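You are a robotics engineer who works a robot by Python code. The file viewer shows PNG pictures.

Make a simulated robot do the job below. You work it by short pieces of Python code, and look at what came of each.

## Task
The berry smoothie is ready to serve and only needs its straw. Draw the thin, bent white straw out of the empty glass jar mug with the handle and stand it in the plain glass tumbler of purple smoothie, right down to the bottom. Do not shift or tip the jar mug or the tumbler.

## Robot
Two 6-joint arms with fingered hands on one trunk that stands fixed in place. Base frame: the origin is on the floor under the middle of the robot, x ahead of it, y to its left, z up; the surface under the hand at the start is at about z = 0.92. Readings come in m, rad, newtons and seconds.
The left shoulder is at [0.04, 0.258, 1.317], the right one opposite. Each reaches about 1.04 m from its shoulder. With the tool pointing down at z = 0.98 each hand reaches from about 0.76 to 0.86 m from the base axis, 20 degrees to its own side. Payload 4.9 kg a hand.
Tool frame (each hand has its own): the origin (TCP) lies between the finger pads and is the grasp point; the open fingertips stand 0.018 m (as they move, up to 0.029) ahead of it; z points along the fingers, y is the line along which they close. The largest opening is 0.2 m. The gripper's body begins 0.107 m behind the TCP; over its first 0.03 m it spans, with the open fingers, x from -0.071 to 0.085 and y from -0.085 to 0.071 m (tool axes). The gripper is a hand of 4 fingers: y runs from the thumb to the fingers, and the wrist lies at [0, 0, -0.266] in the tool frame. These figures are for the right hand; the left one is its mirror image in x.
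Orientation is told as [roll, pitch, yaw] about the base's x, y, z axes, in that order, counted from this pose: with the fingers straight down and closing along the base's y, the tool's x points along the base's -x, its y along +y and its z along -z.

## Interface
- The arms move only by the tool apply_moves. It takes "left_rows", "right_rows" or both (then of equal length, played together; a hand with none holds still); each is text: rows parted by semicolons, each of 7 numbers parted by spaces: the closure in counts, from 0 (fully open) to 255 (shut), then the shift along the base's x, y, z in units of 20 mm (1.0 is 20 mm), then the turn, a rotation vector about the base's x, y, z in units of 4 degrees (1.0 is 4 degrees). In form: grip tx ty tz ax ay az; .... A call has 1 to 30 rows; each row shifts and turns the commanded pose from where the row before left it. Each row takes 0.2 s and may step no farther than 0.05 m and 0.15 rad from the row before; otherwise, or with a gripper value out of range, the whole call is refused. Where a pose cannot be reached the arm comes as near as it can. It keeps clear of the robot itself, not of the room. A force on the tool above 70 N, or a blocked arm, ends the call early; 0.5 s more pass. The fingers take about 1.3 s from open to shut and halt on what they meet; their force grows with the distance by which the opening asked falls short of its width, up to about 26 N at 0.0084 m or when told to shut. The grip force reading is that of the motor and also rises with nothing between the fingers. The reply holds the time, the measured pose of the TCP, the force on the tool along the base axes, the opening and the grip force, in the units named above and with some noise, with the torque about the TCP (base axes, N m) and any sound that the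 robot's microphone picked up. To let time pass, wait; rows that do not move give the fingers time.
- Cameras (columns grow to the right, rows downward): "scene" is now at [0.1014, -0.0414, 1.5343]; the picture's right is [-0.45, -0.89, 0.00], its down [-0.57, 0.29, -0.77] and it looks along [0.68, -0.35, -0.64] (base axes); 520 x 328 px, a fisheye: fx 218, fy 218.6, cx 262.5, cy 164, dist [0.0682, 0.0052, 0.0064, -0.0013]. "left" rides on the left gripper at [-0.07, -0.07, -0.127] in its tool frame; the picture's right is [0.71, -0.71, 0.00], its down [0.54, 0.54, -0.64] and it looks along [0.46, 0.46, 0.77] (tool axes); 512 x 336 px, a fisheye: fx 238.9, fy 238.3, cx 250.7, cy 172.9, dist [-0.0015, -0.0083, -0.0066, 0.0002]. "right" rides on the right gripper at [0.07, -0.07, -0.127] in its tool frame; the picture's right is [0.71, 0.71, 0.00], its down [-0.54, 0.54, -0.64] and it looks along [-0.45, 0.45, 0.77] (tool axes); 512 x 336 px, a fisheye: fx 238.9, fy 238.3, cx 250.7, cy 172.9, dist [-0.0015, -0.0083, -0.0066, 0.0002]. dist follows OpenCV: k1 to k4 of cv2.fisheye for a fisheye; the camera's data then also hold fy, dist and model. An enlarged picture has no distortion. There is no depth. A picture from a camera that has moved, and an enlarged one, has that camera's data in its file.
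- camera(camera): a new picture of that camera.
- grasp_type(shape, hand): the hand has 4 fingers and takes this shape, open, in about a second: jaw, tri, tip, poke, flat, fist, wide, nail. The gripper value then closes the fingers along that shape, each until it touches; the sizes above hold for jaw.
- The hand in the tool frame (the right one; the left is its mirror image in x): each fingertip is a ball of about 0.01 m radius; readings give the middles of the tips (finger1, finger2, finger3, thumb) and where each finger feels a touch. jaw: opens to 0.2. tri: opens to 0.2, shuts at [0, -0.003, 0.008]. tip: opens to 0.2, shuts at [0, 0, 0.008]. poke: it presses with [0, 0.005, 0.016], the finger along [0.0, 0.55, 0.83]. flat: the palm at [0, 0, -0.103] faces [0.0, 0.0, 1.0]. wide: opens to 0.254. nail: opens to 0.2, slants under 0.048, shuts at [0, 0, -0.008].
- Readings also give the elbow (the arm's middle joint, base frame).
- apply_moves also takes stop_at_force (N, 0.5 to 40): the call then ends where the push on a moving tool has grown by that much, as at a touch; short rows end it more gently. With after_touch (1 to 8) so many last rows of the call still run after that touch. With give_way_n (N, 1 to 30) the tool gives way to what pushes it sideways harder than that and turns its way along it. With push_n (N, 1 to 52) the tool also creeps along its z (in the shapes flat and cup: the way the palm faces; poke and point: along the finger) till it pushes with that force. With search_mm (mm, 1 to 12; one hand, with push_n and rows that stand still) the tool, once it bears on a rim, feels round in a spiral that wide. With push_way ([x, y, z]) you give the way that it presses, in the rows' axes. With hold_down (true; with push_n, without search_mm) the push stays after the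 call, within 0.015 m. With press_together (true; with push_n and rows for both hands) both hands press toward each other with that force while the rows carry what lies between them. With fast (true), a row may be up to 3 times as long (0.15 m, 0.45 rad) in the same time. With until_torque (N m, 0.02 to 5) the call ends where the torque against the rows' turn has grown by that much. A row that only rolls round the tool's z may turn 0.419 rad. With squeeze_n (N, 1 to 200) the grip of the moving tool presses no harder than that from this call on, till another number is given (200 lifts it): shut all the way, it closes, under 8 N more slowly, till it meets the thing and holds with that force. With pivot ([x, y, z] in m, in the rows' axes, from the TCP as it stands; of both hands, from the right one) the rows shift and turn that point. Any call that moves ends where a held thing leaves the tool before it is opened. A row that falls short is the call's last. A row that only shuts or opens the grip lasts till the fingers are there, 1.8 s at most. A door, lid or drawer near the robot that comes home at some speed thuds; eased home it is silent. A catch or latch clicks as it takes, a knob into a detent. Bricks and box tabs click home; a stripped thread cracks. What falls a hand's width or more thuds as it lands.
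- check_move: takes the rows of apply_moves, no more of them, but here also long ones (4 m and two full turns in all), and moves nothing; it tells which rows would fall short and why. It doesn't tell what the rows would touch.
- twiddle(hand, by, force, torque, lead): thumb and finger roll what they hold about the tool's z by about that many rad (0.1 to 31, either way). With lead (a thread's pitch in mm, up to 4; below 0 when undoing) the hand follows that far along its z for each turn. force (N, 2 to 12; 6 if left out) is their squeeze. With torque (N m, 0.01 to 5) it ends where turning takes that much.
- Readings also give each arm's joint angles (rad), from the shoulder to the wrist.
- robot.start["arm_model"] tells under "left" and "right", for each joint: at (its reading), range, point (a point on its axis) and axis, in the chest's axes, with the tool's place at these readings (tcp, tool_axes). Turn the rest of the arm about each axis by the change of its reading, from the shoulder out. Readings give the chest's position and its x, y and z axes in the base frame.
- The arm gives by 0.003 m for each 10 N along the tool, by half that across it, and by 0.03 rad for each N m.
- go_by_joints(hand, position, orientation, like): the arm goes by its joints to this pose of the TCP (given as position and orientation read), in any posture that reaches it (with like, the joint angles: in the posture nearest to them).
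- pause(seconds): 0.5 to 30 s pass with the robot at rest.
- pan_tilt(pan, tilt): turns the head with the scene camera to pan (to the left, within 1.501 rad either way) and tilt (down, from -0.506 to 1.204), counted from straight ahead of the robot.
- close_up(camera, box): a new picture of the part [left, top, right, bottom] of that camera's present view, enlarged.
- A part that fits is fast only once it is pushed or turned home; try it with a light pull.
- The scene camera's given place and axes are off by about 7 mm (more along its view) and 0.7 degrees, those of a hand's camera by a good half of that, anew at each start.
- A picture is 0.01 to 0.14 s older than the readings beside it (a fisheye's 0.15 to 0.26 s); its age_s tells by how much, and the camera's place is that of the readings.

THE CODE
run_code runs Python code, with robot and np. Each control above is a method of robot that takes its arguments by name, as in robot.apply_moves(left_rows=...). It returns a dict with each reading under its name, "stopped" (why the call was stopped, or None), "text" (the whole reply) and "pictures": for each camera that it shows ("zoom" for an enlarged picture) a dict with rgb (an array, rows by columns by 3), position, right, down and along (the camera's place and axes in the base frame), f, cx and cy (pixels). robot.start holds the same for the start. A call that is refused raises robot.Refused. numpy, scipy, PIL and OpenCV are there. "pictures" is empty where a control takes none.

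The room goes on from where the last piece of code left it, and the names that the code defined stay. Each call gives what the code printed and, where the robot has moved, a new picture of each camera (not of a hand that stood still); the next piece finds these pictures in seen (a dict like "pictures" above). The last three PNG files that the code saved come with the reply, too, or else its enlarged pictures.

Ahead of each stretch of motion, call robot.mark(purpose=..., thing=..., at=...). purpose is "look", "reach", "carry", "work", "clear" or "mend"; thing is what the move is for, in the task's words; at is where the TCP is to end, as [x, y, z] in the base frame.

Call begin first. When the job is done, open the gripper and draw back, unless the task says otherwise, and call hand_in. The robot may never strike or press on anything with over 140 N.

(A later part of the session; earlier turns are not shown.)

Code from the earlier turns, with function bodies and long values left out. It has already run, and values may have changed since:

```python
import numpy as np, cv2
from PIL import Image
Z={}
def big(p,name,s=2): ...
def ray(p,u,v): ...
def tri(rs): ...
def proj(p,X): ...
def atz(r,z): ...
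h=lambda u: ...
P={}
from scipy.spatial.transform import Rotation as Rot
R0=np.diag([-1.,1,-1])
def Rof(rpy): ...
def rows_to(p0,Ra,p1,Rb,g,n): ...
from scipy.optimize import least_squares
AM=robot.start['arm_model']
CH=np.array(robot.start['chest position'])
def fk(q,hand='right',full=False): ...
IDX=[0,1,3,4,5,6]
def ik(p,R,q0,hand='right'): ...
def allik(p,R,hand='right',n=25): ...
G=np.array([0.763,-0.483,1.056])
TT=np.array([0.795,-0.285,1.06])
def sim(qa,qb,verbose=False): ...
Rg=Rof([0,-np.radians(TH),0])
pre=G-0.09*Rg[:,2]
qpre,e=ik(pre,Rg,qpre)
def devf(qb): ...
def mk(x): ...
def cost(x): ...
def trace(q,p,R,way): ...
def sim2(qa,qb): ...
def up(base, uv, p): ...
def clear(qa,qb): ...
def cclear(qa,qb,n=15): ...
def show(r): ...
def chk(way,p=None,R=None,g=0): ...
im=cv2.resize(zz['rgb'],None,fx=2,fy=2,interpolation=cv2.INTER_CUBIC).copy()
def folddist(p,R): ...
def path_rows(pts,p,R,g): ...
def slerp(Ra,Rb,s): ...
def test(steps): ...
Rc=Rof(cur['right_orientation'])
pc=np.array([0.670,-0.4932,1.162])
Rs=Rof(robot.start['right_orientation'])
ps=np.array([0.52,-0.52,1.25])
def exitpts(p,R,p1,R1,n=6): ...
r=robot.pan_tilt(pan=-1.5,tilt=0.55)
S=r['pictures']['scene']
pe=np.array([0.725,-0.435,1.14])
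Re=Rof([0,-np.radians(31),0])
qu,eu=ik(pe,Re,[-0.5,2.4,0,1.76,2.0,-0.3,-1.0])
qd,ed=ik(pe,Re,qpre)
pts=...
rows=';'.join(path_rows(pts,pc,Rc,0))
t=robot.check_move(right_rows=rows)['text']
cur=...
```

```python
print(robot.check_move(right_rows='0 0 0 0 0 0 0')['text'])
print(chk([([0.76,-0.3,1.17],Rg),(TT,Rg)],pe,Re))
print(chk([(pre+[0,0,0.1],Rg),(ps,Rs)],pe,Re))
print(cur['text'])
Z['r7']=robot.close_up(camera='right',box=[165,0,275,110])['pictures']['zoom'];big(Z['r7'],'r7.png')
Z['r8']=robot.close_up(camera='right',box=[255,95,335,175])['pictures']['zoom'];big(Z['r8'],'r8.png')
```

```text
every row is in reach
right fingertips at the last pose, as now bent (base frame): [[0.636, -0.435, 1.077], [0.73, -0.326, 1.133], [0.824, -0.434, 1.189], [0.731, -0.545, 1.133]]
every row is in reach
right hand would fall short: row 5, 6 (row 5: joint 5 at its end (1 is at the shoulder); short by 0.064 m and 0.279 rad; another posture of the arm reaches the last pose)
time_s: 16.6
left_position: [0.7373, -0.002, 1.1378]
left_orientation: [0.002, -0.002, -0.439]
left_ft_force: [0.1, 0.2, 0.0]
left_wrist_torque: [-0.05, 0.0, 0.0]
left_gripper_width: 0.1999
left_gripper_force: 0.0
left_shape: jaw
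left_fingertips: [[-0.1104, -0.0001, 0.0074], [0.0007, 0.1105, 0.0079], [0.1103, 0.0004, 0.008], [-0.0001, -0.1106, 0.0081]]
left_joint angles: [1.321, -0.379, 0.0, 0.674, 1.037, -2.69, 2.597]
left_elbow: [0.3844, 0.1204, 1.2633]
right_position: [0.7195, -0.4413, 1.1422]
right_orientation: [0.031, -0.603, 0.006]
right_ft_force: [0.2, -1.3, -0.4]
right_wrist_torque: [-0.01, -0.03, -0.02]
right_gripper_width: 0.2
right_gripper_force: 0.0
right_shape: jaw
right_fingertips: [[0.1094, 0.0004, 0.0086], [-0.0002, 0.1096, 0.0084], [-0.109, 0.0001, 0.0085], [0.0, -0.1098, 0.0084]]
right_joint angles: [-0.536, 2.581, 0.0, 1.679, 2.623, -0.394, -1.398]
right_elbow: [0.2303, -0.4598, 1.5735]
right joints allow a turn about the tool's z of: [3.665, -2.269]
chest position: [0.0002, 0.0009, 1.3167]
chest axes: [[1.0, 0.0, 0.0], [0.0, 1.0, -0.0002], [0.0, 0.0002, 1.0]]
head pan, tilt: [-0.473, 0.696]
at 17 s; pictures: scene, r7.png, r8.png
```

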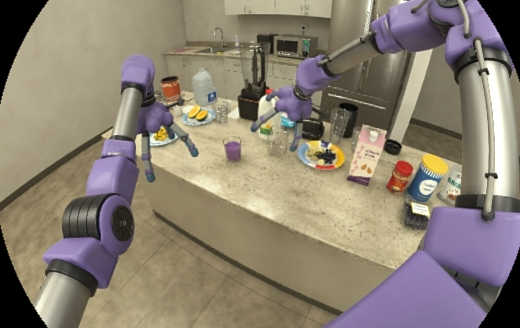

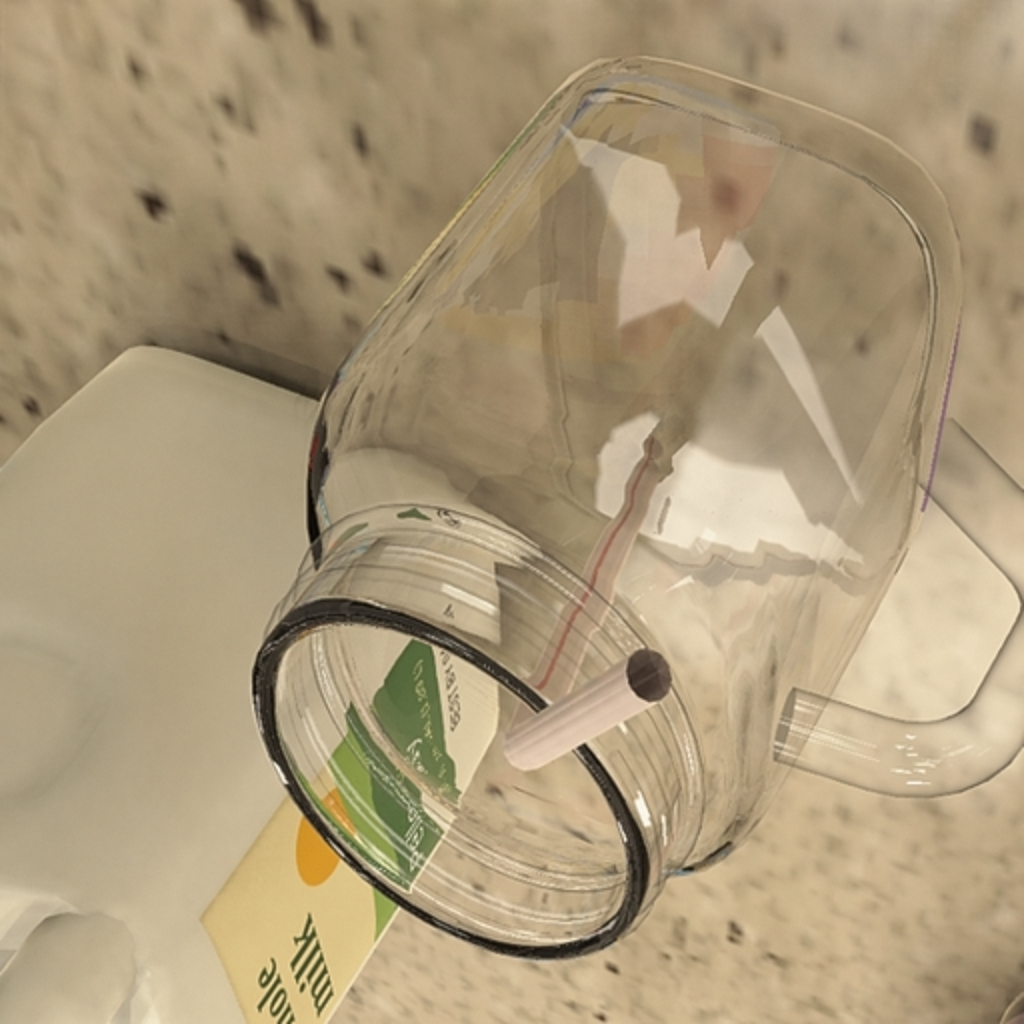

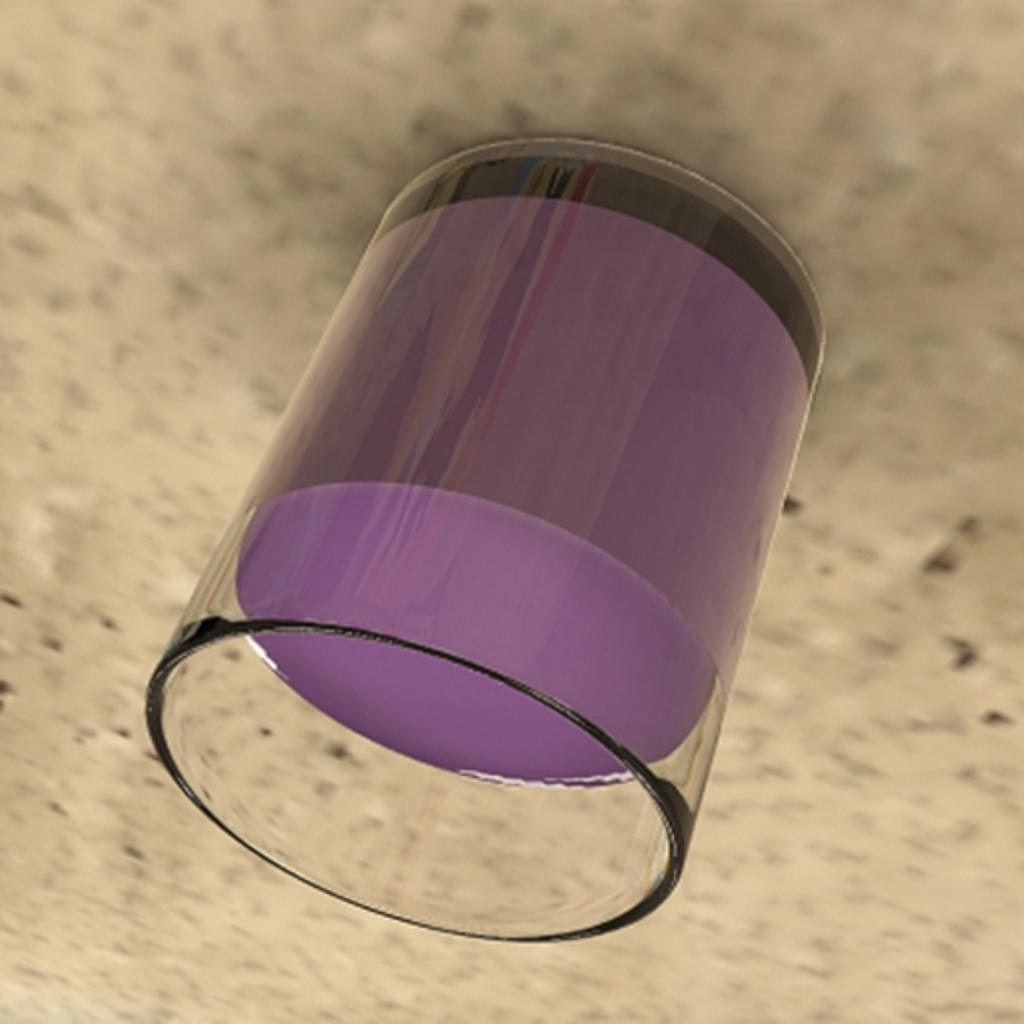

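```python
def cmdpose():
    t=robot.check_move(right_rows='%d 0 0 0 0 0 0'%GRIP)
    B=np.array(t['right fingertips at the last pose, as now bent (base frame)']);A=np.array(cur['right_fingertips'])
    Rr,_=Rot.align_vectors(B-B.mean(0),A-A.mean(0));Rr=Rr.as_matrix();return B.mean(0)-Rr@A.mean(0),Rr
GRIP=0
pk,Rk=cmdpose();print(pk.round(4),Rot.from_matrix(Rk@R0.T).as_euler('xyz').round(4),pe)
Rf=Rof([0,-np.radians(45),0])
xs=np.linspace(0.58,0.68,1001);fd=np.array([folddist([x,-0.465,1.15],Rf) for x in xs])
def foldpose(d): return np.array([xs[np.argmin(abs(fd-d))],-0.465,1.15])
def approach(d):
    F=foldpose(d);return [(pe+(F-pe)*s,slerp(Re,Rf,s)) for s in (0.1,0.28,0.48,0.66,0.8,0.9,0.96,0.99,1.0)]
for d in (0.004,0.003,0.002,0.001,0,-0.001,-0.002,-0.003):
    pts=approach(d);F=pts[-1][0]
    a=robot.check_move(right_rows=';'.join(path_rows(pts+exitpts(F,Rf,pre,Rg)+[(pre+[0,0,0.1],Rg),(ps,Rs)],pe,Re,0)))['text'].split('\n')[0]
    print(d,F.round(4),a[:130])
q=np.array(cur['right_joint angles']);qq=[]
for p_,R_ in approach(0.001): q,e=ik(p_,R_,q);print(q.round(2),round(e,4),cclear(q,q,1))
```

```text
[ 0.726  -0.4351  1.1403] [-0.0009 -0.5368  0.0063] [ 0.725 -0.435  1.14 ]
0.004 [ 0.6278 -0.465   1.15  ] right hand would fall short: row 17 (row 17: joint 5 at its end (1 is at the shoulder); short by 0.128 m and 0.541 rad; another po
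0.003 [ 0.6267 -0.465   1.15  ] right hand would fall short: row 17 (row 17: joint 5 at its end (1 is at the shoulder); short by 0.128 m and 0.541 rad; another po
0.002 [ 0.6256 -0.465   1.15  ] right hand would fall short: row 17 (row 17: joint 5 at its end (1 is at the shoulder); short by 0.128 m and 0.541 rad; another po
0.001 [ 0.6245 -0.465   1.15  ] right hand would fall short: row 17 (row 17: joint 5 at its end (1 is at the shoulder); short by 0.128 m and 0.541 rad; another po
0 [ 0.6233 -0.465   1.15  ] right hand would fall short: row 17 (row 17: joint 5 at its end (1 is at the shoulder); short by 0.128 m and 0.541 rad; another po
-0.001 [ 0.6223 -0.465   1.15  ] right hand would fall short: row 17 (row 17: joint 5 at its end (1 is at the shoulder); short by 0.128 m and 0.541 rad; another po
-0.002 [ 0.6212 -0.465   1.15  ] right hand would fall short: row 17 (row 17: joint 4 at its end (1 is at the shoulder); short by 0.005 m and 0.035 rad; another po
-0.003 [ 0.6201 -0.465   1.15  ] right hand would fall short: row 17 (row 17: joint 4 at its end (1 is at the shoulder); short by 0.005 m and 0.035 rad; another po
[-0.51  2.57  0.    1.7   2.54 -0.42 -1.31] 0.0125 (0.153, np.float64(0.0), 9)
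[-0.47  2.54  0.    1.77  2.32 -0.4  -1.13] 0.0 (0.151, np.float64(0.0), 9)
[-0.39  2.42  0.    1.86  1.98 -0.41 -0.88] 0.0 (0.137, np.float64(0.0), 9)
[-0.31  2.28  0.    1.94  1.72 -0.48 -0.69] 0.0 (0.127, np.float64(0.0), 9)
[-0.23  2.13  0.    2.    1.57 -0.59 -0.61] 0.0 (0.12, np.float64(0.0), 9)
[-0.15  1.97  0.    2.04  1.5  -0.72 -0.58] 0.0 (0.116, np.float64(0.0), 9)
[-0.08  1.84  0.    2.06  1.47 -0.84 -0.59] 0.0 (0.115, np.float64(0.0), 9)
[-0.03  1.73  0.    2.07  1.46 -0.95 -0.6 ] 0.0 (0.114, np.float64(0.0), 9)
[ 0.    1.67  0.    2.08  1.46 -1.01 -0.61] 0.0 (0.114, np.float64(0.0), 9)
at 17 s; pictures: scene
```

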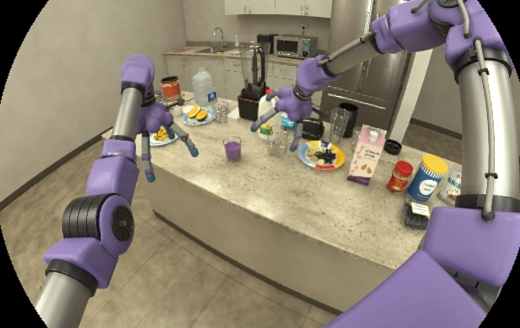

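```python
def flips(d):
    pts=approach(d);F=pts[-1][0];pts+=[(F,Rf)]*5
    return 'joint 5' not in robot.check_move(right_rows=';'.join(path_rows(pts+exitpts(F,Rf,pre,Rg)+[(pre+[0,0,0.1],Rg),(ps,Rs)],pe,Re,0)))['text'].split('\n')[0]
lo,hi=-0.003,0.002
for i in range(5):
    m=(lo+hi)/2
    if flips(m): lo=m
    else: hi=m
print(lo,hi)
pts=approach(hi+0.0003);F=pts[-1][0];pts+=[(F,Rf)]*5
robot.mark(purpose='mend',thing='right elbow, stuck up, so that the arm reaches the tumbler',at=[float(v) for v in F])
cur=robot.apply_moves(right_rows=';'.join(path_rows(pts,pe,Re,0)));show(cur);print([l for l in cur['text'].split('\n') if l.startswith('right ')],F)
cp,cR=F,Rf
```

```text
-0.00190625 -0.00175
stopped None
time_s 19.5
right_position [0.6233, -0.4643, 1.1509]
right_orientation [0.003, -0.781, 0.007]
right_ft_force [0.4, -1.5, -0.3]
right_wrist_torque [-0.01, 0.0, 0.03]
right_gripper_width 0.2
right_gripper_force 0.0
right_fingertips [[0.1094, 0.0004, 0.0086], [-0.0002, 0.1096, 0.0084], [-0.109, 0.0001, 0.0085], [0.0, -0.1098, 0.0084]]
right_joint angles [0.03, 1.62, 0.0, 2.079, 1.47, -1.059, -0.632]
[]
["right joints allow a turn about the tool's z of: [3.665, -2.269]"] [ 0.6219 -0.465   1.15  ]
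at 20 s; pictures: scene, right
```

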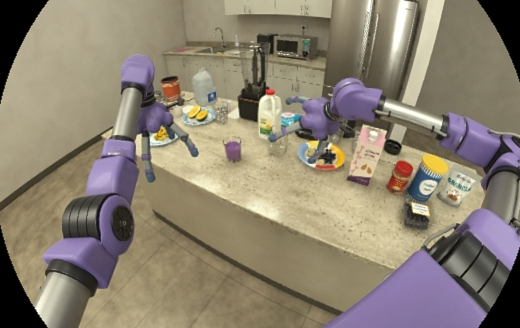

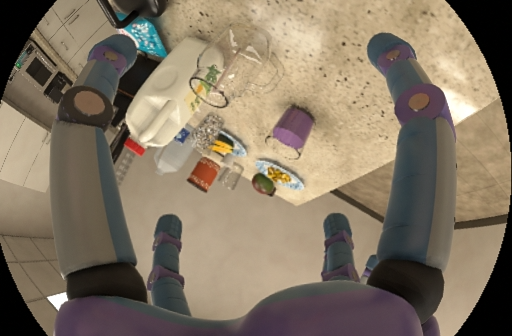

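```python
cur=robot.pause(seconds=1.0);show(cur)
```

```text
stopped None
time_s 20.5
right_position [0.6234, -0.4644, 1.1509]
right_orientation [0.003, -0.781, 0.007]
right_ft_force [-0.6, 0.7, 0.6]
right_wrist_torque [-0.01, -0.01, 0.0]
right_gripper_width 0.2
right_gripper_force 0.1
right_fingertips [[0.1094, 0.0004, 0.0086], [-0.0002, 0.1096, 0.0084], [-0.109, 0.0001, 0.0085], [0.0, -0.1098, 0.0084]]
right_joint angles [0.03, 1.62, 0.0, 2.079, 1.47, -1.059, -0.632]
[]
at 21 s; pictures: scene
```

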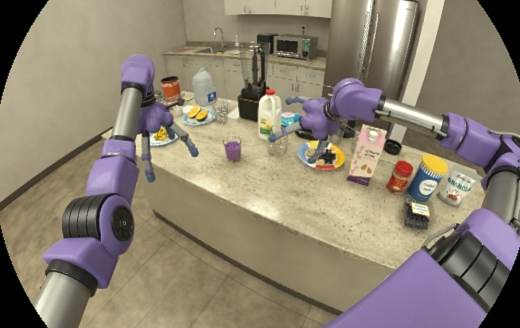

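```python
q1=np.array(cur['right_joint angles'])
print(chk([(cp+[0.003,0,0],Rf),(pre,Rg),(TT,Rg)],cp,Rf))
p=np.array([0.715,-0.42,1.14]);rpy=[0,-float(np.radians(38)),0]
q,e=ik(p,Rof(rpy),qpre);qu,eu=ik(p,Rof(rpy),[-0.5,2.4,0,1.76,2.0,-0.3,-1.0]);print(q.round(2),eu,sim2(q1,q),cclear(q1,q),clear(q1,q))
robot.mark(purpose='reach',thing='bent white straw in the jar mug',at=[float(v) for v in G])
try:
    cur=robot.go_by_joints(hand='right',position=[float(v) for v in p],orientation=rpy,like=[float(v) for v in q]);show(cur);cp,cR=p,Rof(rpy)
except robot.Refused as ex: print('refused',ex)
```

```text
right hand would fall short: row 7, 8, 9 (row 7: joint 2 at its end (1 is at the shoulder); short by 0.029 m and 0.0 rad; another posture of the arm reaches the last pose)
[ 0.64  0.53  0.    1.78  1.28 -2.14 -0.72] 0.010177249387261866 (np.float64(0.066), np.float64(-0.004)) (0.088, np.float64(0.43), 9) {'carton': 0.059, 'cup': 0.154, 'black': 0.254, 'ice': 0.172, 'jar': 0.064, 'milk': 0.103}
refused it found no way there; nothing moved
at 21 s; pictures: scene
```

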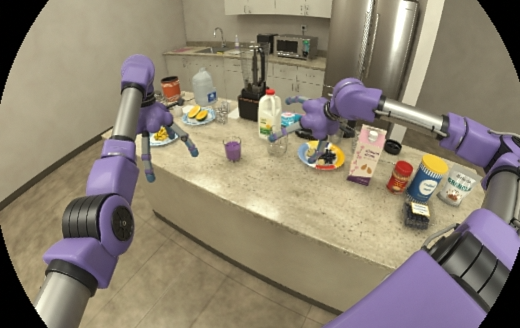

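```python
m=AM['right'];AX=np.array(m['axis']);PT=np.array(m['point'])
def rv(a,t):
    K=np.array([[0,-a[2],a[1]],[a[2],0,-a[0]],[-a[1],a[0],0]]);return np.eye(3)+np.sin(t)*K+(1-np.cos(t))*K@K
TA=np.array(m['tool_axes']).T;U_,_,V_=np.linalg.svd(TA);TA=U_@V_
def fkj(x):
    R=np.eye(3);t=np.zeros(3);A=[];Pp=[]
    for j,i in enumerate(IDX):
        a=AX[i]/np.linalg.norm(AX[i]);p=PT[i];A.append(R@a);Pp.append(R@p+t)
        Ri=rv(a,x[j]-m['at'][i]);t=R@(p-Ri@p)+t;R=R@Ri
    T=R@np.array(m['tcp'])+t;A=np.array(A);Pp=np.array(Pp)
    return T+CH,R@TA,np.vstack([np.cross(A,T-Pp).T,A.T])
def logR(M):
    v=np.array([M[2,1]-M[1,2],M[0,2]-M[2,0],M[1,0]-M[0,1]])/2;s=np.linalg.norm(v)
    return v if s<1e-9 else v/s*np.arctan2(s,(np.trace(M)-1)/2)
x0=q1[IDX];T0,Rr0,J=fkj(x0)
for q2 in (1.50,1.55,1.57,1.59,1.62,1.7):
    x=x0.copy();x[1]=q2;print(q2,np.linalg.det(fkj(x)[2]).round(5))
W=np.diag([1,1,1,.18,.18,.18]);x=x0.copy();x[1]=1.571
u,s,vt=np.linalg.svd(W@fkj(x)[2]);print(s,'null',vt[-1].round(2),'normal',u[:,-1].round(2))
Jp=vt[:5].T@np.diag(1/s[:5])@u[:,:5].T@W
print('dq2 per twist',Jp[1].round(2))
```

```text
1.5 -0.00136
1.55 -0.0004
1.57 -2e-05
1.59 0.00036
1.62 0.00094
1.7 0.00247
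[7.30556797e-01 6.35100518e-01 3.24154146e-01 1.45032006e-01
 6.48468320e-02 3.09984322e-06] null [-0.34  0.64  0.    0.01  0.68  0.08] normal [-0.6  -0.27 -0.02  0.29 -0.65  0.25]
dq2 per twist [-2.16 -0.59  1.57 -0.15  0.31 -0.05]
at 21 s; pictures: none, as the robot has not moved
```

```python
def servo(x,poses,lam,sub,iters,w=0.18,clampq=0.3):
    Wd=np.array([1,1,1,w,w,w]);x=x.copy();tr=[]
    for (pa,Ra_),(pb,Rb_) in zip(poses[:-1],poses[1:]):
        om=logR(Rb_@Ra_.T);an=np.linalg.norm(om)
        for s in np.linspace(0,1,sub+1)[1:]:
            p=pa+(pb-pa)*s;R=(rv(om/an,an*s) if an>1e-9 else np.eye(3))@Ra_
            for it in range(iters):
                T,RT,J=fkj(x);e=np.r_[p-T,logR(R@RT.T)]*Wd;Jw=J*Wd[:,None]
                if np.linalg.norm(e)<5e-5: break
                d=Jw.T@np.linalg.solve(Jw@Jw.T+lam**2*np.eye(6),e);x+=d*min(1,clampq/np.abs(d).max())
        tr.append(round(float(x[1]-np.pi/2),3))
    return tr
SH=np.array([0.04,-0.2574,0])+CH
WL=float(np.linalg.norm(fk(q1,full=True)[2][5]-T0))
xf=x0.copy();xf[1]=np.pi/2;Wf=fk(mk(xf),full=True)[2][5];rho0=np.hypot(*(Wf-SH)[[0,2]])
W0=T0-WL*Rr0[:,2];print(WL,W0,Wf,rho0,np.hypot(*(W0-SH)[[0,2]]))
a0=np.arctan2((W0-SH)[2],(W0-SH)[0])
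def mpose(dz,dth,dl):
    a=a0-dz/rho0;rho=rho0+dl/0.91;Wp=np.array([SH[0]+rho*np.cos(a),Wf[1],SH[2]+rho*np.sin(a)]);R=rv(np.array([0,-1.,0]),dth)@Rr0
    return Wp+WL*R[:,2],R
MODELS=[(0.05,20,1),(0.02,20,1),(0.01,20,1),(0.003,20,1),(0.05,2,20),(0.02,2,20),(0.01,2,10),(0.003,2,10),(0.03,10,3)]
for nm,seq in {
 'A':[(0.04,0.08,0),(0.07,0.14,0.001),(0.08,0.16,0.005)],
 'A+.3':[(0.04,0.08,0.0003),(0.07,0.14,0.0013),(0.08,0.16,0.005)],
 'A-1':[(0.04,0.08,-0.001),(0.07,0.14,0.0),(0.08,0.16,0.004)],
 'B':[(0.05,0.13,0.0003),(0.075,0.19,0.002),(0.08,0.2,0.006)],
 'C':[(0.03,0.05,0.0),(0.06,0.10,0.001),(0.07,0.11,0.005)],
 'C+.5':[(0.03,0.05,0.0005),(0.06,0.10,0.0015),(0.07,0.11,0.005)],
 'D':[(0.0,0.0,0.0),(0.05,0.1,0.0006),(0.07,0.13,0.005)],
 }.items():
    poses=[(T0,Rr0)]+[mpose(*s) for s in seq]
    print(nm,[servo(x0,poses,*M)[-1] for M in MODELS],poses[-1][0].round(3))
```

```text
0.2657999993077856 [ 0.43604444 -0.46544133  1.33879899] [ 0.43635363 -0.46567161  1.32856145] 0.3963311696430246 0.3964608246575681
A [-0.2, -0.227, -0.23, -0.23, -0.227, -0.229, -0.229, -0.231, -0.227] [ 0.653 -0.464  1.102]
A+.3 [-0.205, -0.227, -0.23, -0.23, -0.228, -0.229, -0.229, -0.231, -0.227] [ 0.653 -0.464  1.102]
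A-1 [-0.167, -0.2, -0.205, -0.206, -0.197, -0.205, -0.206, -0.207, -0.198] [ 0.652 -0.464  1.102]
B [-0.228, -0.249, -0.251, -0.252, -0.251, -0.251, -0.251, -0.252, -0.249] [ 0.66  -0.464  1.111]
C [-0.186, -0.227, -0.23, -0.23, -0.226, -0.23, -0.229, -0.231, -0.226] [ 0.646 -0.464  1.101]
C+.5 [-0.194, -0.227, -0.23, 0.231, -0.227, -0.229, -0.229, -0.231, -0.227] [ 0.646 -0.464  1.101]
D [-0.19, -0.227, -0.23, -0.23, -0.226, -0.229, -0.229, -0.231, -0.227] [ 0.649 -0.464  1.106]
at 21 s; pictures: none, as the robot has not moved
```

```python
seq=[(0.04,0.08,-0.0003),(0.07,0.14,0.0007),(0.078,0.155,0.005)]
pts=[mpose(*s) for s in seq]
rows=';'.join(path_rows(pts,T0,Rr0,0));print(rows)
print(robot.check_move(right_rows=rows)['text'])
robot.mark(purpose='mend',thing='right elbow, stuck up, so that the arm reaches the tumbler',at=[float(v) for v in pts[-1][0]])
cur=robot.apply_moves(right_rows=rows);show(cur);print([l for l in cur['text'].split('\n') if l.startswith('right ')],pts[-1][0])
```

```text
0 0.7108 -0.0115 -1.2198 0.0000 -1.1459 -0.0000;0 0.4305 0.0000 -0.8790 0.0000 -0.8594 -0.0000;0 0.3008 0.0000 -0.2707 0.0000 -0.2149 -0.0000
every row is in reach
right fingertips at the last pose, as now bent (base frame): [[0.593, -0.465, 1.01], [0.658, -0.356, 1.098], [0.723, -0.464, 1.186], [0.659, -0.575, 1.098]]
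stopped None
time_s 21.6
right_position [0.6511, -0.4638, 1.1029]
right_orientation [-0.006, -0.937, 0.01]
right_ft_force [-0.3, -0.2, -0.7]
right_wrist_torque [-0.01, -0.02, -0.03]
right_gripper_width 0.2
right_gripper_force 0.1
right_fingertips [[0.1094, 0.0004, 0.0086], [-0.0002, 0.1096, 0.0084], [-0.11, 0.0006, 0.0072], [0.0, -0.1098, 0.0084]]
right_joint angles [-0.016, 1.332, 0.0, 2.065, 1.108, -1.002, -0.658]
[]
["right joints allow a turn about the tool's z of: [3.665, -2.269]"] [ 0.65229818 -0.46406182  1.10293046]
at 22 s; pictures: scene, right
```

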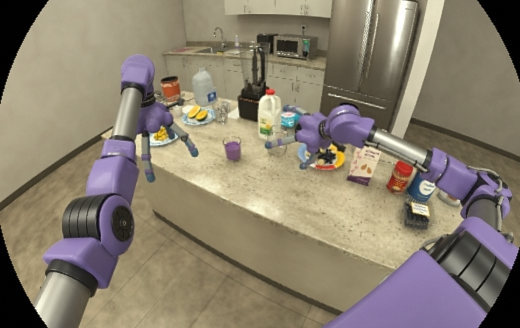

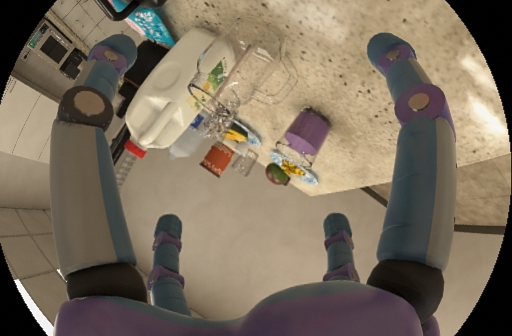

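```python
cp,cR=cmdpose();print(cp)
print(chk([(pre,Rg),(G,Rg),(TT,Rg)],cp,cR))
Z['r9']=robot.close_up(camera='right',box=[180,50,270,140])['pictures']['zoom'];big(Z['r9'],'r9.png')
robot.mark(purpose='reach',thing='bent white straw in the jar mug',at=[float(v) for v in G])
cur=robot.grasp_type(shape='tip',hand='right');show(cur)
```

```text
[ 0.65186128 -0.46523039  1.10298042]
every row is in reach
stopped None
time_s 22.5
right_position [0.6524, -0.4641, 1.103]
right_orientation [-0.008, -0.939, 0.009]
right_ft_force [-0.4, 0.2, -0.9]
right_wrist_torque [0.01, 0.05, -0.01]
right_gripper_width 0.2
right_gripper_force 0.0
right_fingertips [[0.1415, 0.0, -0.0091], [-0.0002, 0.1096, 0.0084], [-0.1408, -0.0008, -0.0087], [0.0, -0.1098, 0.0084]]
right_joint angles [-0.017, 1.333, 0.0, 2.066, 1.105, -1.002, -0.653]
[]
at 22 s; pictures: scene, r9.png
```

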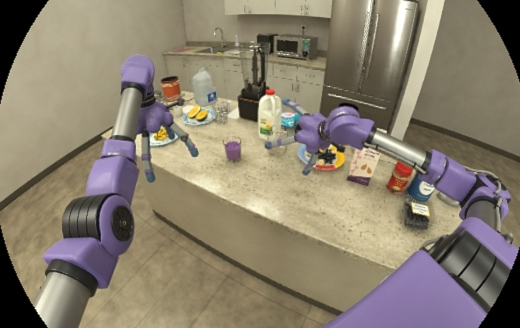

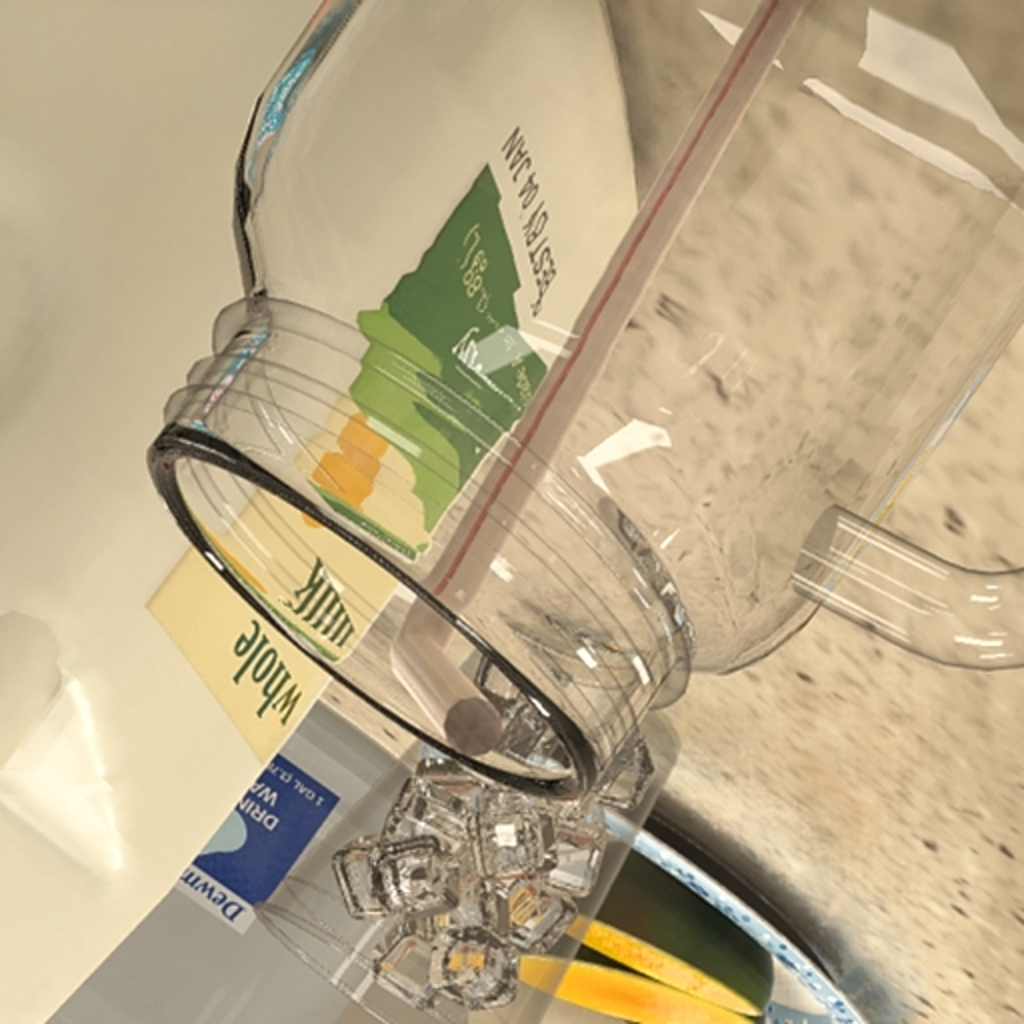

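```python
OBSV={'tip':{'r1':(559,609),'r4':(595,349),'r5':(381,437),'r6':(323,591),'r7':(649,676),'r9':(472,726)},
'bend':{'r1':(453,725),'r4':(432,385),'r5':(278,445),'r6':(243,583),'r7':(525,748),'r9':(420,645)},
'foot':{'r1':(388,314),'r5':(471,64),'r6':(394,259),'r7':(657,440)},
'rim':{'r1':(396,803),'r4':(343,396),'r5':(216,442),'r6':(193,577),'r7':(451,778),'r9':(372,610)},
'trim':{'r2':(482,745),'r5':(539,895),'r6':(511,938),'r8':(415,779)},
'hand1':{'r1':(682,497),'r4':(857,292),'r5':(512,381),'r6':(441,524),'r7':(795,689),'r9':(838,505)},
'hand2':{'r1':(692,573),'r4':(783,403),'r5':(475,443),'r6':(413,573),'r7':(774,757),'r9':(792,586)}}
for n,o in OBSV.items():
    X,e=tri([ray(Z[k],h(u),h(v)) for k,(u,v) in o.items()]);P[n]=X;print(n,X.round(4),e)
def corr(p,c):
    B=np.array([p['right'],p['down'],p['along']]).T;q=dict(p)
    B2=B@Rot.from_rotvec(c[:3]).as_matrix();q['right'],q['down'],q['along']=B2.T;q['position']=p['position']+B@c[3:6];return q
names=[n for n in OBSV if n not in('hand1','hand2')]
def res(x):
    c=x[:6];out=[c[:3]/0.005,c[3:]/0.003]
    for i,n in enumerate(names):
        X=x[6+3*i:9+3*i]
        for k,(u,v) in OBSV[n].items():
            o,d=ray(corr(Z[k],c),h(u),h(v));out.append(np.cross(X-o,d)/(0.0006 if n=='tip' else 0.0012))
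    return np.concatenate(out)
s=least_squares(res,np.r_[np.zeros(6),np.concatenate([P[n] for n in names])]);CC=s.x[:6];print(CC.round(4),s.cost)
for i,n in enumerate(names): print(n,s.x[6+3*i:9+3*i].round(4))
```

```text
tip [ 0.7367 -0.4858  1.0692] [0.0035, 0.0029, 0.0011, 0.0022, 0.0007, 0.0015]
bend [ 0.7789 -0.4869  1.0562] [0.0044, 0.0034, 0.0019, 0.0029, 0.0008, 0.0014]
foot [ 0.8435 -0.4874  0.9234] [0.0045, 0.0015, 0.0029, 0.0006]
rim [ 0.8041 -0.4897  1.0505] [0.0063, 0.0038, 0.0022, 0.0033, 0.0007, 0.0016]
trim [ 0.895  -0.2711  0.9904] [0.0039, 0.0027, 0.0016, 0.001]
hand1 [ 0.7796 -0.4561  1.0077] [0.0043, 0.0038, 0.0012, 0.0027, 0.0012, 0.0011]
hand2 [ 0.7836 -0.4526  1.0178] [0.0042, 0.0034, 0.0016, 0.0028, 0.0012, 0.0008]
[ 0.0035 -0.0048  0.0079 -0.0025 -0.0039  0.0016] 25.907245145734873
tip [ 0.7365 -0.4905  1.0683]
bend [ 0.7778 -0.4918  1.0556]
foot [ 0.8446 -0.4916  0.9203]
rim [ 0.8027 -0.4947  1.0498]
trim [ 0.8767 -0.2925  1.0021]
at 22 s; pictures: none, as the robot has not moved
```

```python
TIP=np.array([0.7365,-0.4885,1.0685]);BEND=np.array([0.778,-0.4897,1.056]);leg=(BEND-TIP)/np.linalg.norm(BEND-TIP)
Gc=TIP+0.017*leg
Rg=Rof([0,-np.radians(38),-0.03])
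G=Gc-0.006*Rg[:,2];pre=G-0.035*Rg[:,2]
def smooth(n): 
    s=np.linspace(0,1,n+1)[1:];return s*s*(3-2*s)
def move(p1,R1,n,g,g0=None,**kw):
    global cp,cR,cur,GRIP
    pts=[(cp+(np.array(p1)-cp)*s,slerp(cR,R1,s)) for s in smooth(n)]
    rows=path_rows(pts,cp,cR,g)
    if g0 is not None: rows=['%d '%round(g0+(g-g0)*min(1,(i+1)/(n-1)))+r.split(' ',1)[1] for i,r in enumerate(rows)]
    cur=robot.apply_moves(right_rows=';'.join(rows),**kw);cp,cR,GRIP=np.array(p1),R1,g
    show(cur);print([l for l in cur['text'].split('\n') if l.startswith('right ')],'aim',cp.round(4))
print([float(folddist(cp+(pre-cp)*s,slerp(cR,Rg,s)).round(3)) for s in smooth(9)])
robot.mark(purpose='reach',thing='bent white straw in the jar mug',at=[float(v) for v in G])
move(pre,Rg,9,215,g0=0)
Z['r10']=robot.close_up(camera='right',box=[190,60,320,190])['pictures']['zoom'];big(Z['r10'],'r10.png')
Z['s10']=robot.close_up(camera='scene',box=[255,105,315,165])['pictures']['zoom'];big(Z['s10'],'s10.png')
```

```text
[0.009, 0.018, 0.031, 0.048, 0.066, 0.083, 0.099, 0.11, 0.114]
stopped None
time_s 25.1
right_position [0.7285, -0.4879, 1.097]
right_orientation [0.002, -0.669, -0.031]
right_ft_force [0.4, -0.5, 0.2]
right_wrist_torque [-0.04, -0.02, 0.0]
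right_gripper_width 0.0485
right_gripper_force 0.1
right_fingertips [[0.1457, 0.0001, -0.013], [0.0006, 0.0303, 0.0089], [-0.1462, 0.0004, -0.013], [0.0, -0.0398, 0.0075]]
right_joint angles [0.576, 0.653, 0.0, 1.658, 1.232, -1.878, -0.894]
[]
["right joints allow a turn about the tool's z of: [3.84, -2.094]"] aim [ 0.7275 -0.4882  1.0959]
at 25 s; pictures: scene, right, r10.png, s10.png
```

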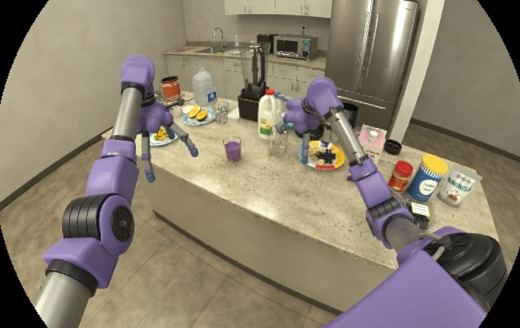

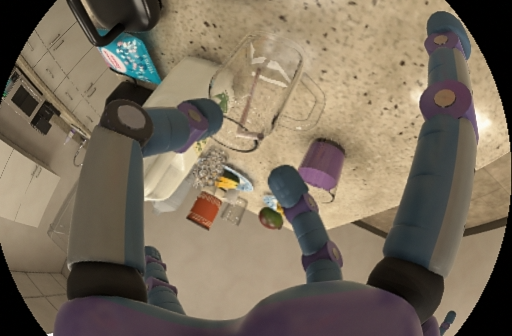

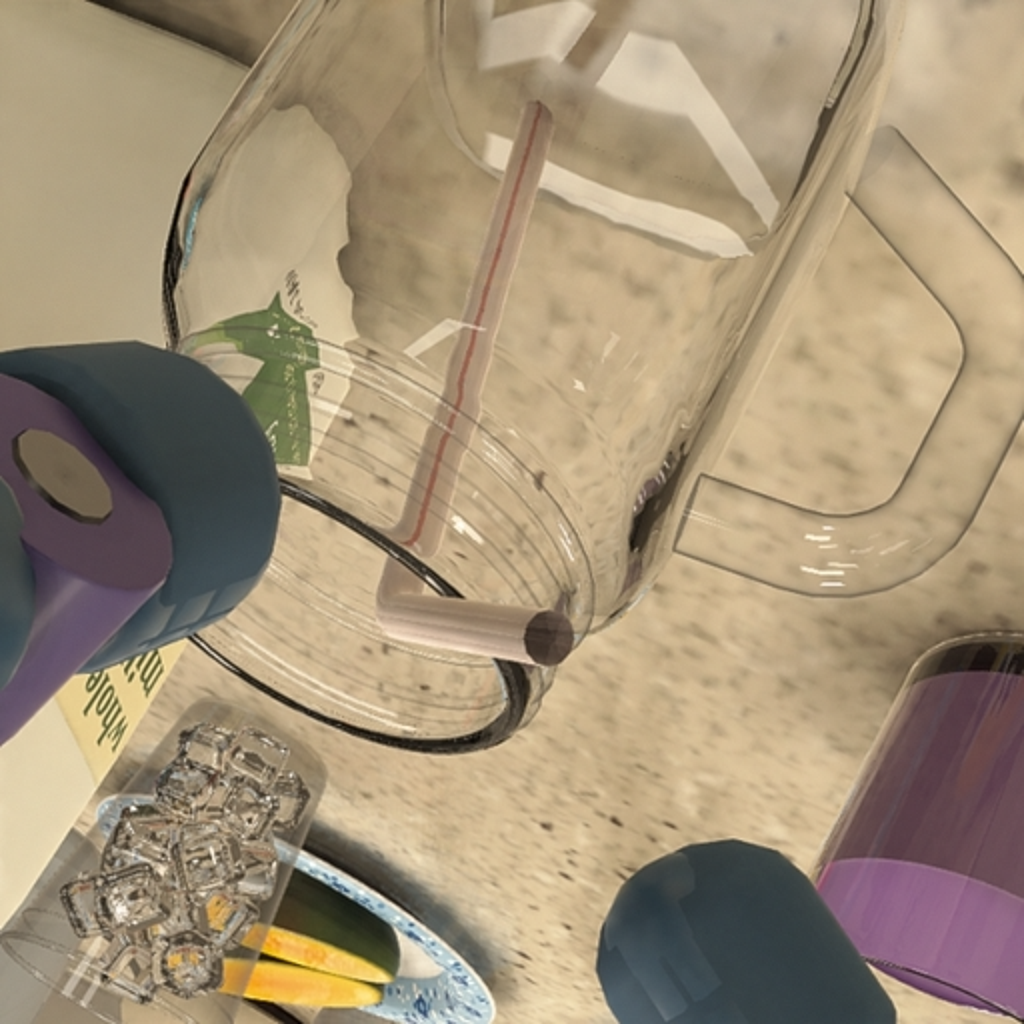

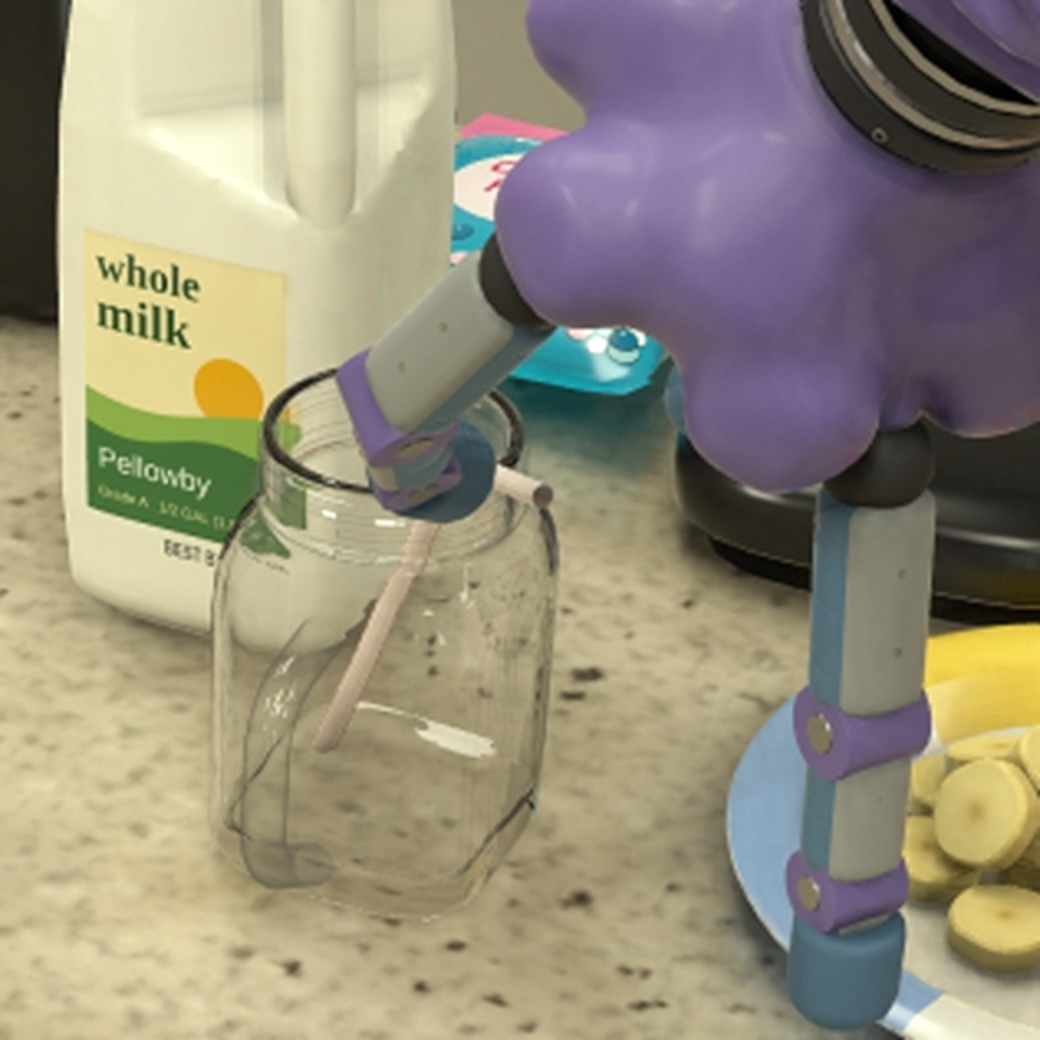

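```python
OBSV['tip']['r10']=(548,638);OBSV['bend']['r10']=(400,610);OBSV['foot']['r10']=(540,110)
s=least_squares(res,s.x);CC=s.x[:6];print(CC.round(4),s.cost)
for i,n in enumerate(names): print(n,s.x[6+3*i:9+3*i].round(4))
def tips(c): return np.array(c['right_position'])+np.array(c['right_fingertips'])@Rof(c['right_orientation']).T
def overlay(p,name,balls,pts=(),cams=None):
    im=cv2.resize(p['rgb'],None,fx=2,fy=2,interpolation=cv2.INTER_CUBIC).copy()
    for cam,col in cams or ((p,(255,0,0)),(corr(p,CC),(0,255,0))):
        for B in balls:
            d=B-cam['position'];dn=d/np.linalg.norm(d);a=np.cross(dn,[0,0,1]);a/=np.linalg.norm(a);b=np.cross(dn,a)
            if d@cam['along']<0.02: continue
            ring=np.array([proj(cam,B+0.0105*(a*np.cos(t)+b*np.sin(t)))*2+.5 for t in np.linspace(0,2*np.pi,40)]).astype(np.int32)
            cv2.polylines(im,[ring],True,col,1)
        for X in pts:
            u=proj(cam,X)*2+.5;cv2.circle(im,(int(u[0]),int(u[1])),5,col,2)
    Image.fromarray(im).save(name)
Z['r11']=robot.close_up(camera='right',box=[160,75,330,225])['pictures']['zoom']
overlay(Z['r11'],'ov.png',tips(cur),[s.x[6:9],s.x[9:12]])
print(tips(cur))
```

```text
[ 0.0051 -0.0058  0.0078 -0.0018 -0.0036  0.0013] 28.305220716763344
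tip [ 0.7365 -0.4903  1.0675]
bend [ 0.7777 -0.4917  1.0548]
foot [ 0.8427 -0.4923  0.9217]
rim [ 0.8023 -0.4947  1.0494]
trim [ 0.8766 -0.2924  1.0014]
[[ 0.60620511 -0.48403361  1.01683448]
 [ 0.73444883 -0.45775216  1.08969389]
 [ 0.83508272 -0.49083094  1.19787187]
 [ 0.73196548 -0.52781151  1.09105425]]
at 25 s; pictures: ov.png
```

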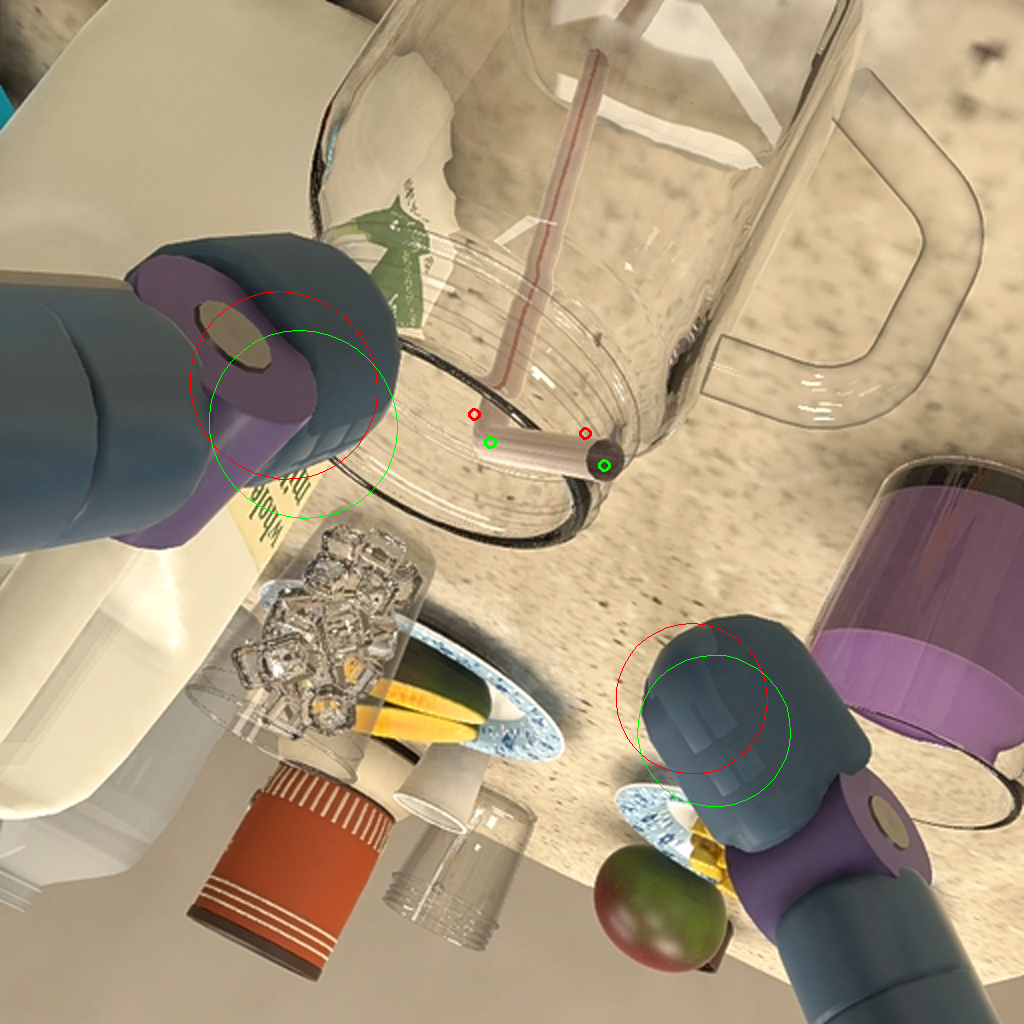

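```python
def crops(p,balls,cams,k=8,hw=32):
    out=[]
    for B in balls:
        c=proj(p,B);x0_=int(c[0])-hw;y0_=int(c[1])-hw
        img=np.pad(p['rgb'],((60,60),(60,60),(0,0)))[y0_+60:y0_+60+2*hw,x0_+60:x0_+60+2*hw]
        im=cv2.resize(img,None,fx=k,fy=k,interpolation=cv2.INTER_CUBIC).copy()
        for cam,col in cams:
            d=B-cam['position'];dn=d/np.linalg.norm(d);a=np.cross(dn,[0,0,1]);a/=np.linalg.norm(a);b=np.cross(dn,a)
            ring=np.array([(proj(cam,B+0.0105*(a*np.cos(t)+b*np.sin(t)))-[x0_,y0_]+.5)*k for t in np.linspace(0,2*np.pi,40)]).astype(np.int32)
            cv2.polylines(im,[ring],True,col,1)
        out.append(im)
    return np.vstack([np.hstack([out[3],out[0]]),np.hstack([out[2],out[1]])])
p=robot.start['pictures']['right']
Image.fromarray(crops(p,tips(robot.start),[(p,(255,0,0)),(corr(p,CC),(0,255,0))])).save('c0.png')
p=robot.camera(camera='right')['pictures']['right']
Image.fromarray(crops(p,tips(cur),[(p,(255,0,0)),(corr(p,CC),(0,255,0))])).save('c1.png')
Rt=Rof(cur['right_orientation']);print(Rt.T@(p['position']-np.array(cur['right_position'])),Rt.T@p['along'])
```

```text
[ 0.07219504 -0.06854599 -0.12541807] [-0.45764779  0.45369953  0.76467962]
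at 25 s; pictures: c0.png, c1.png
```

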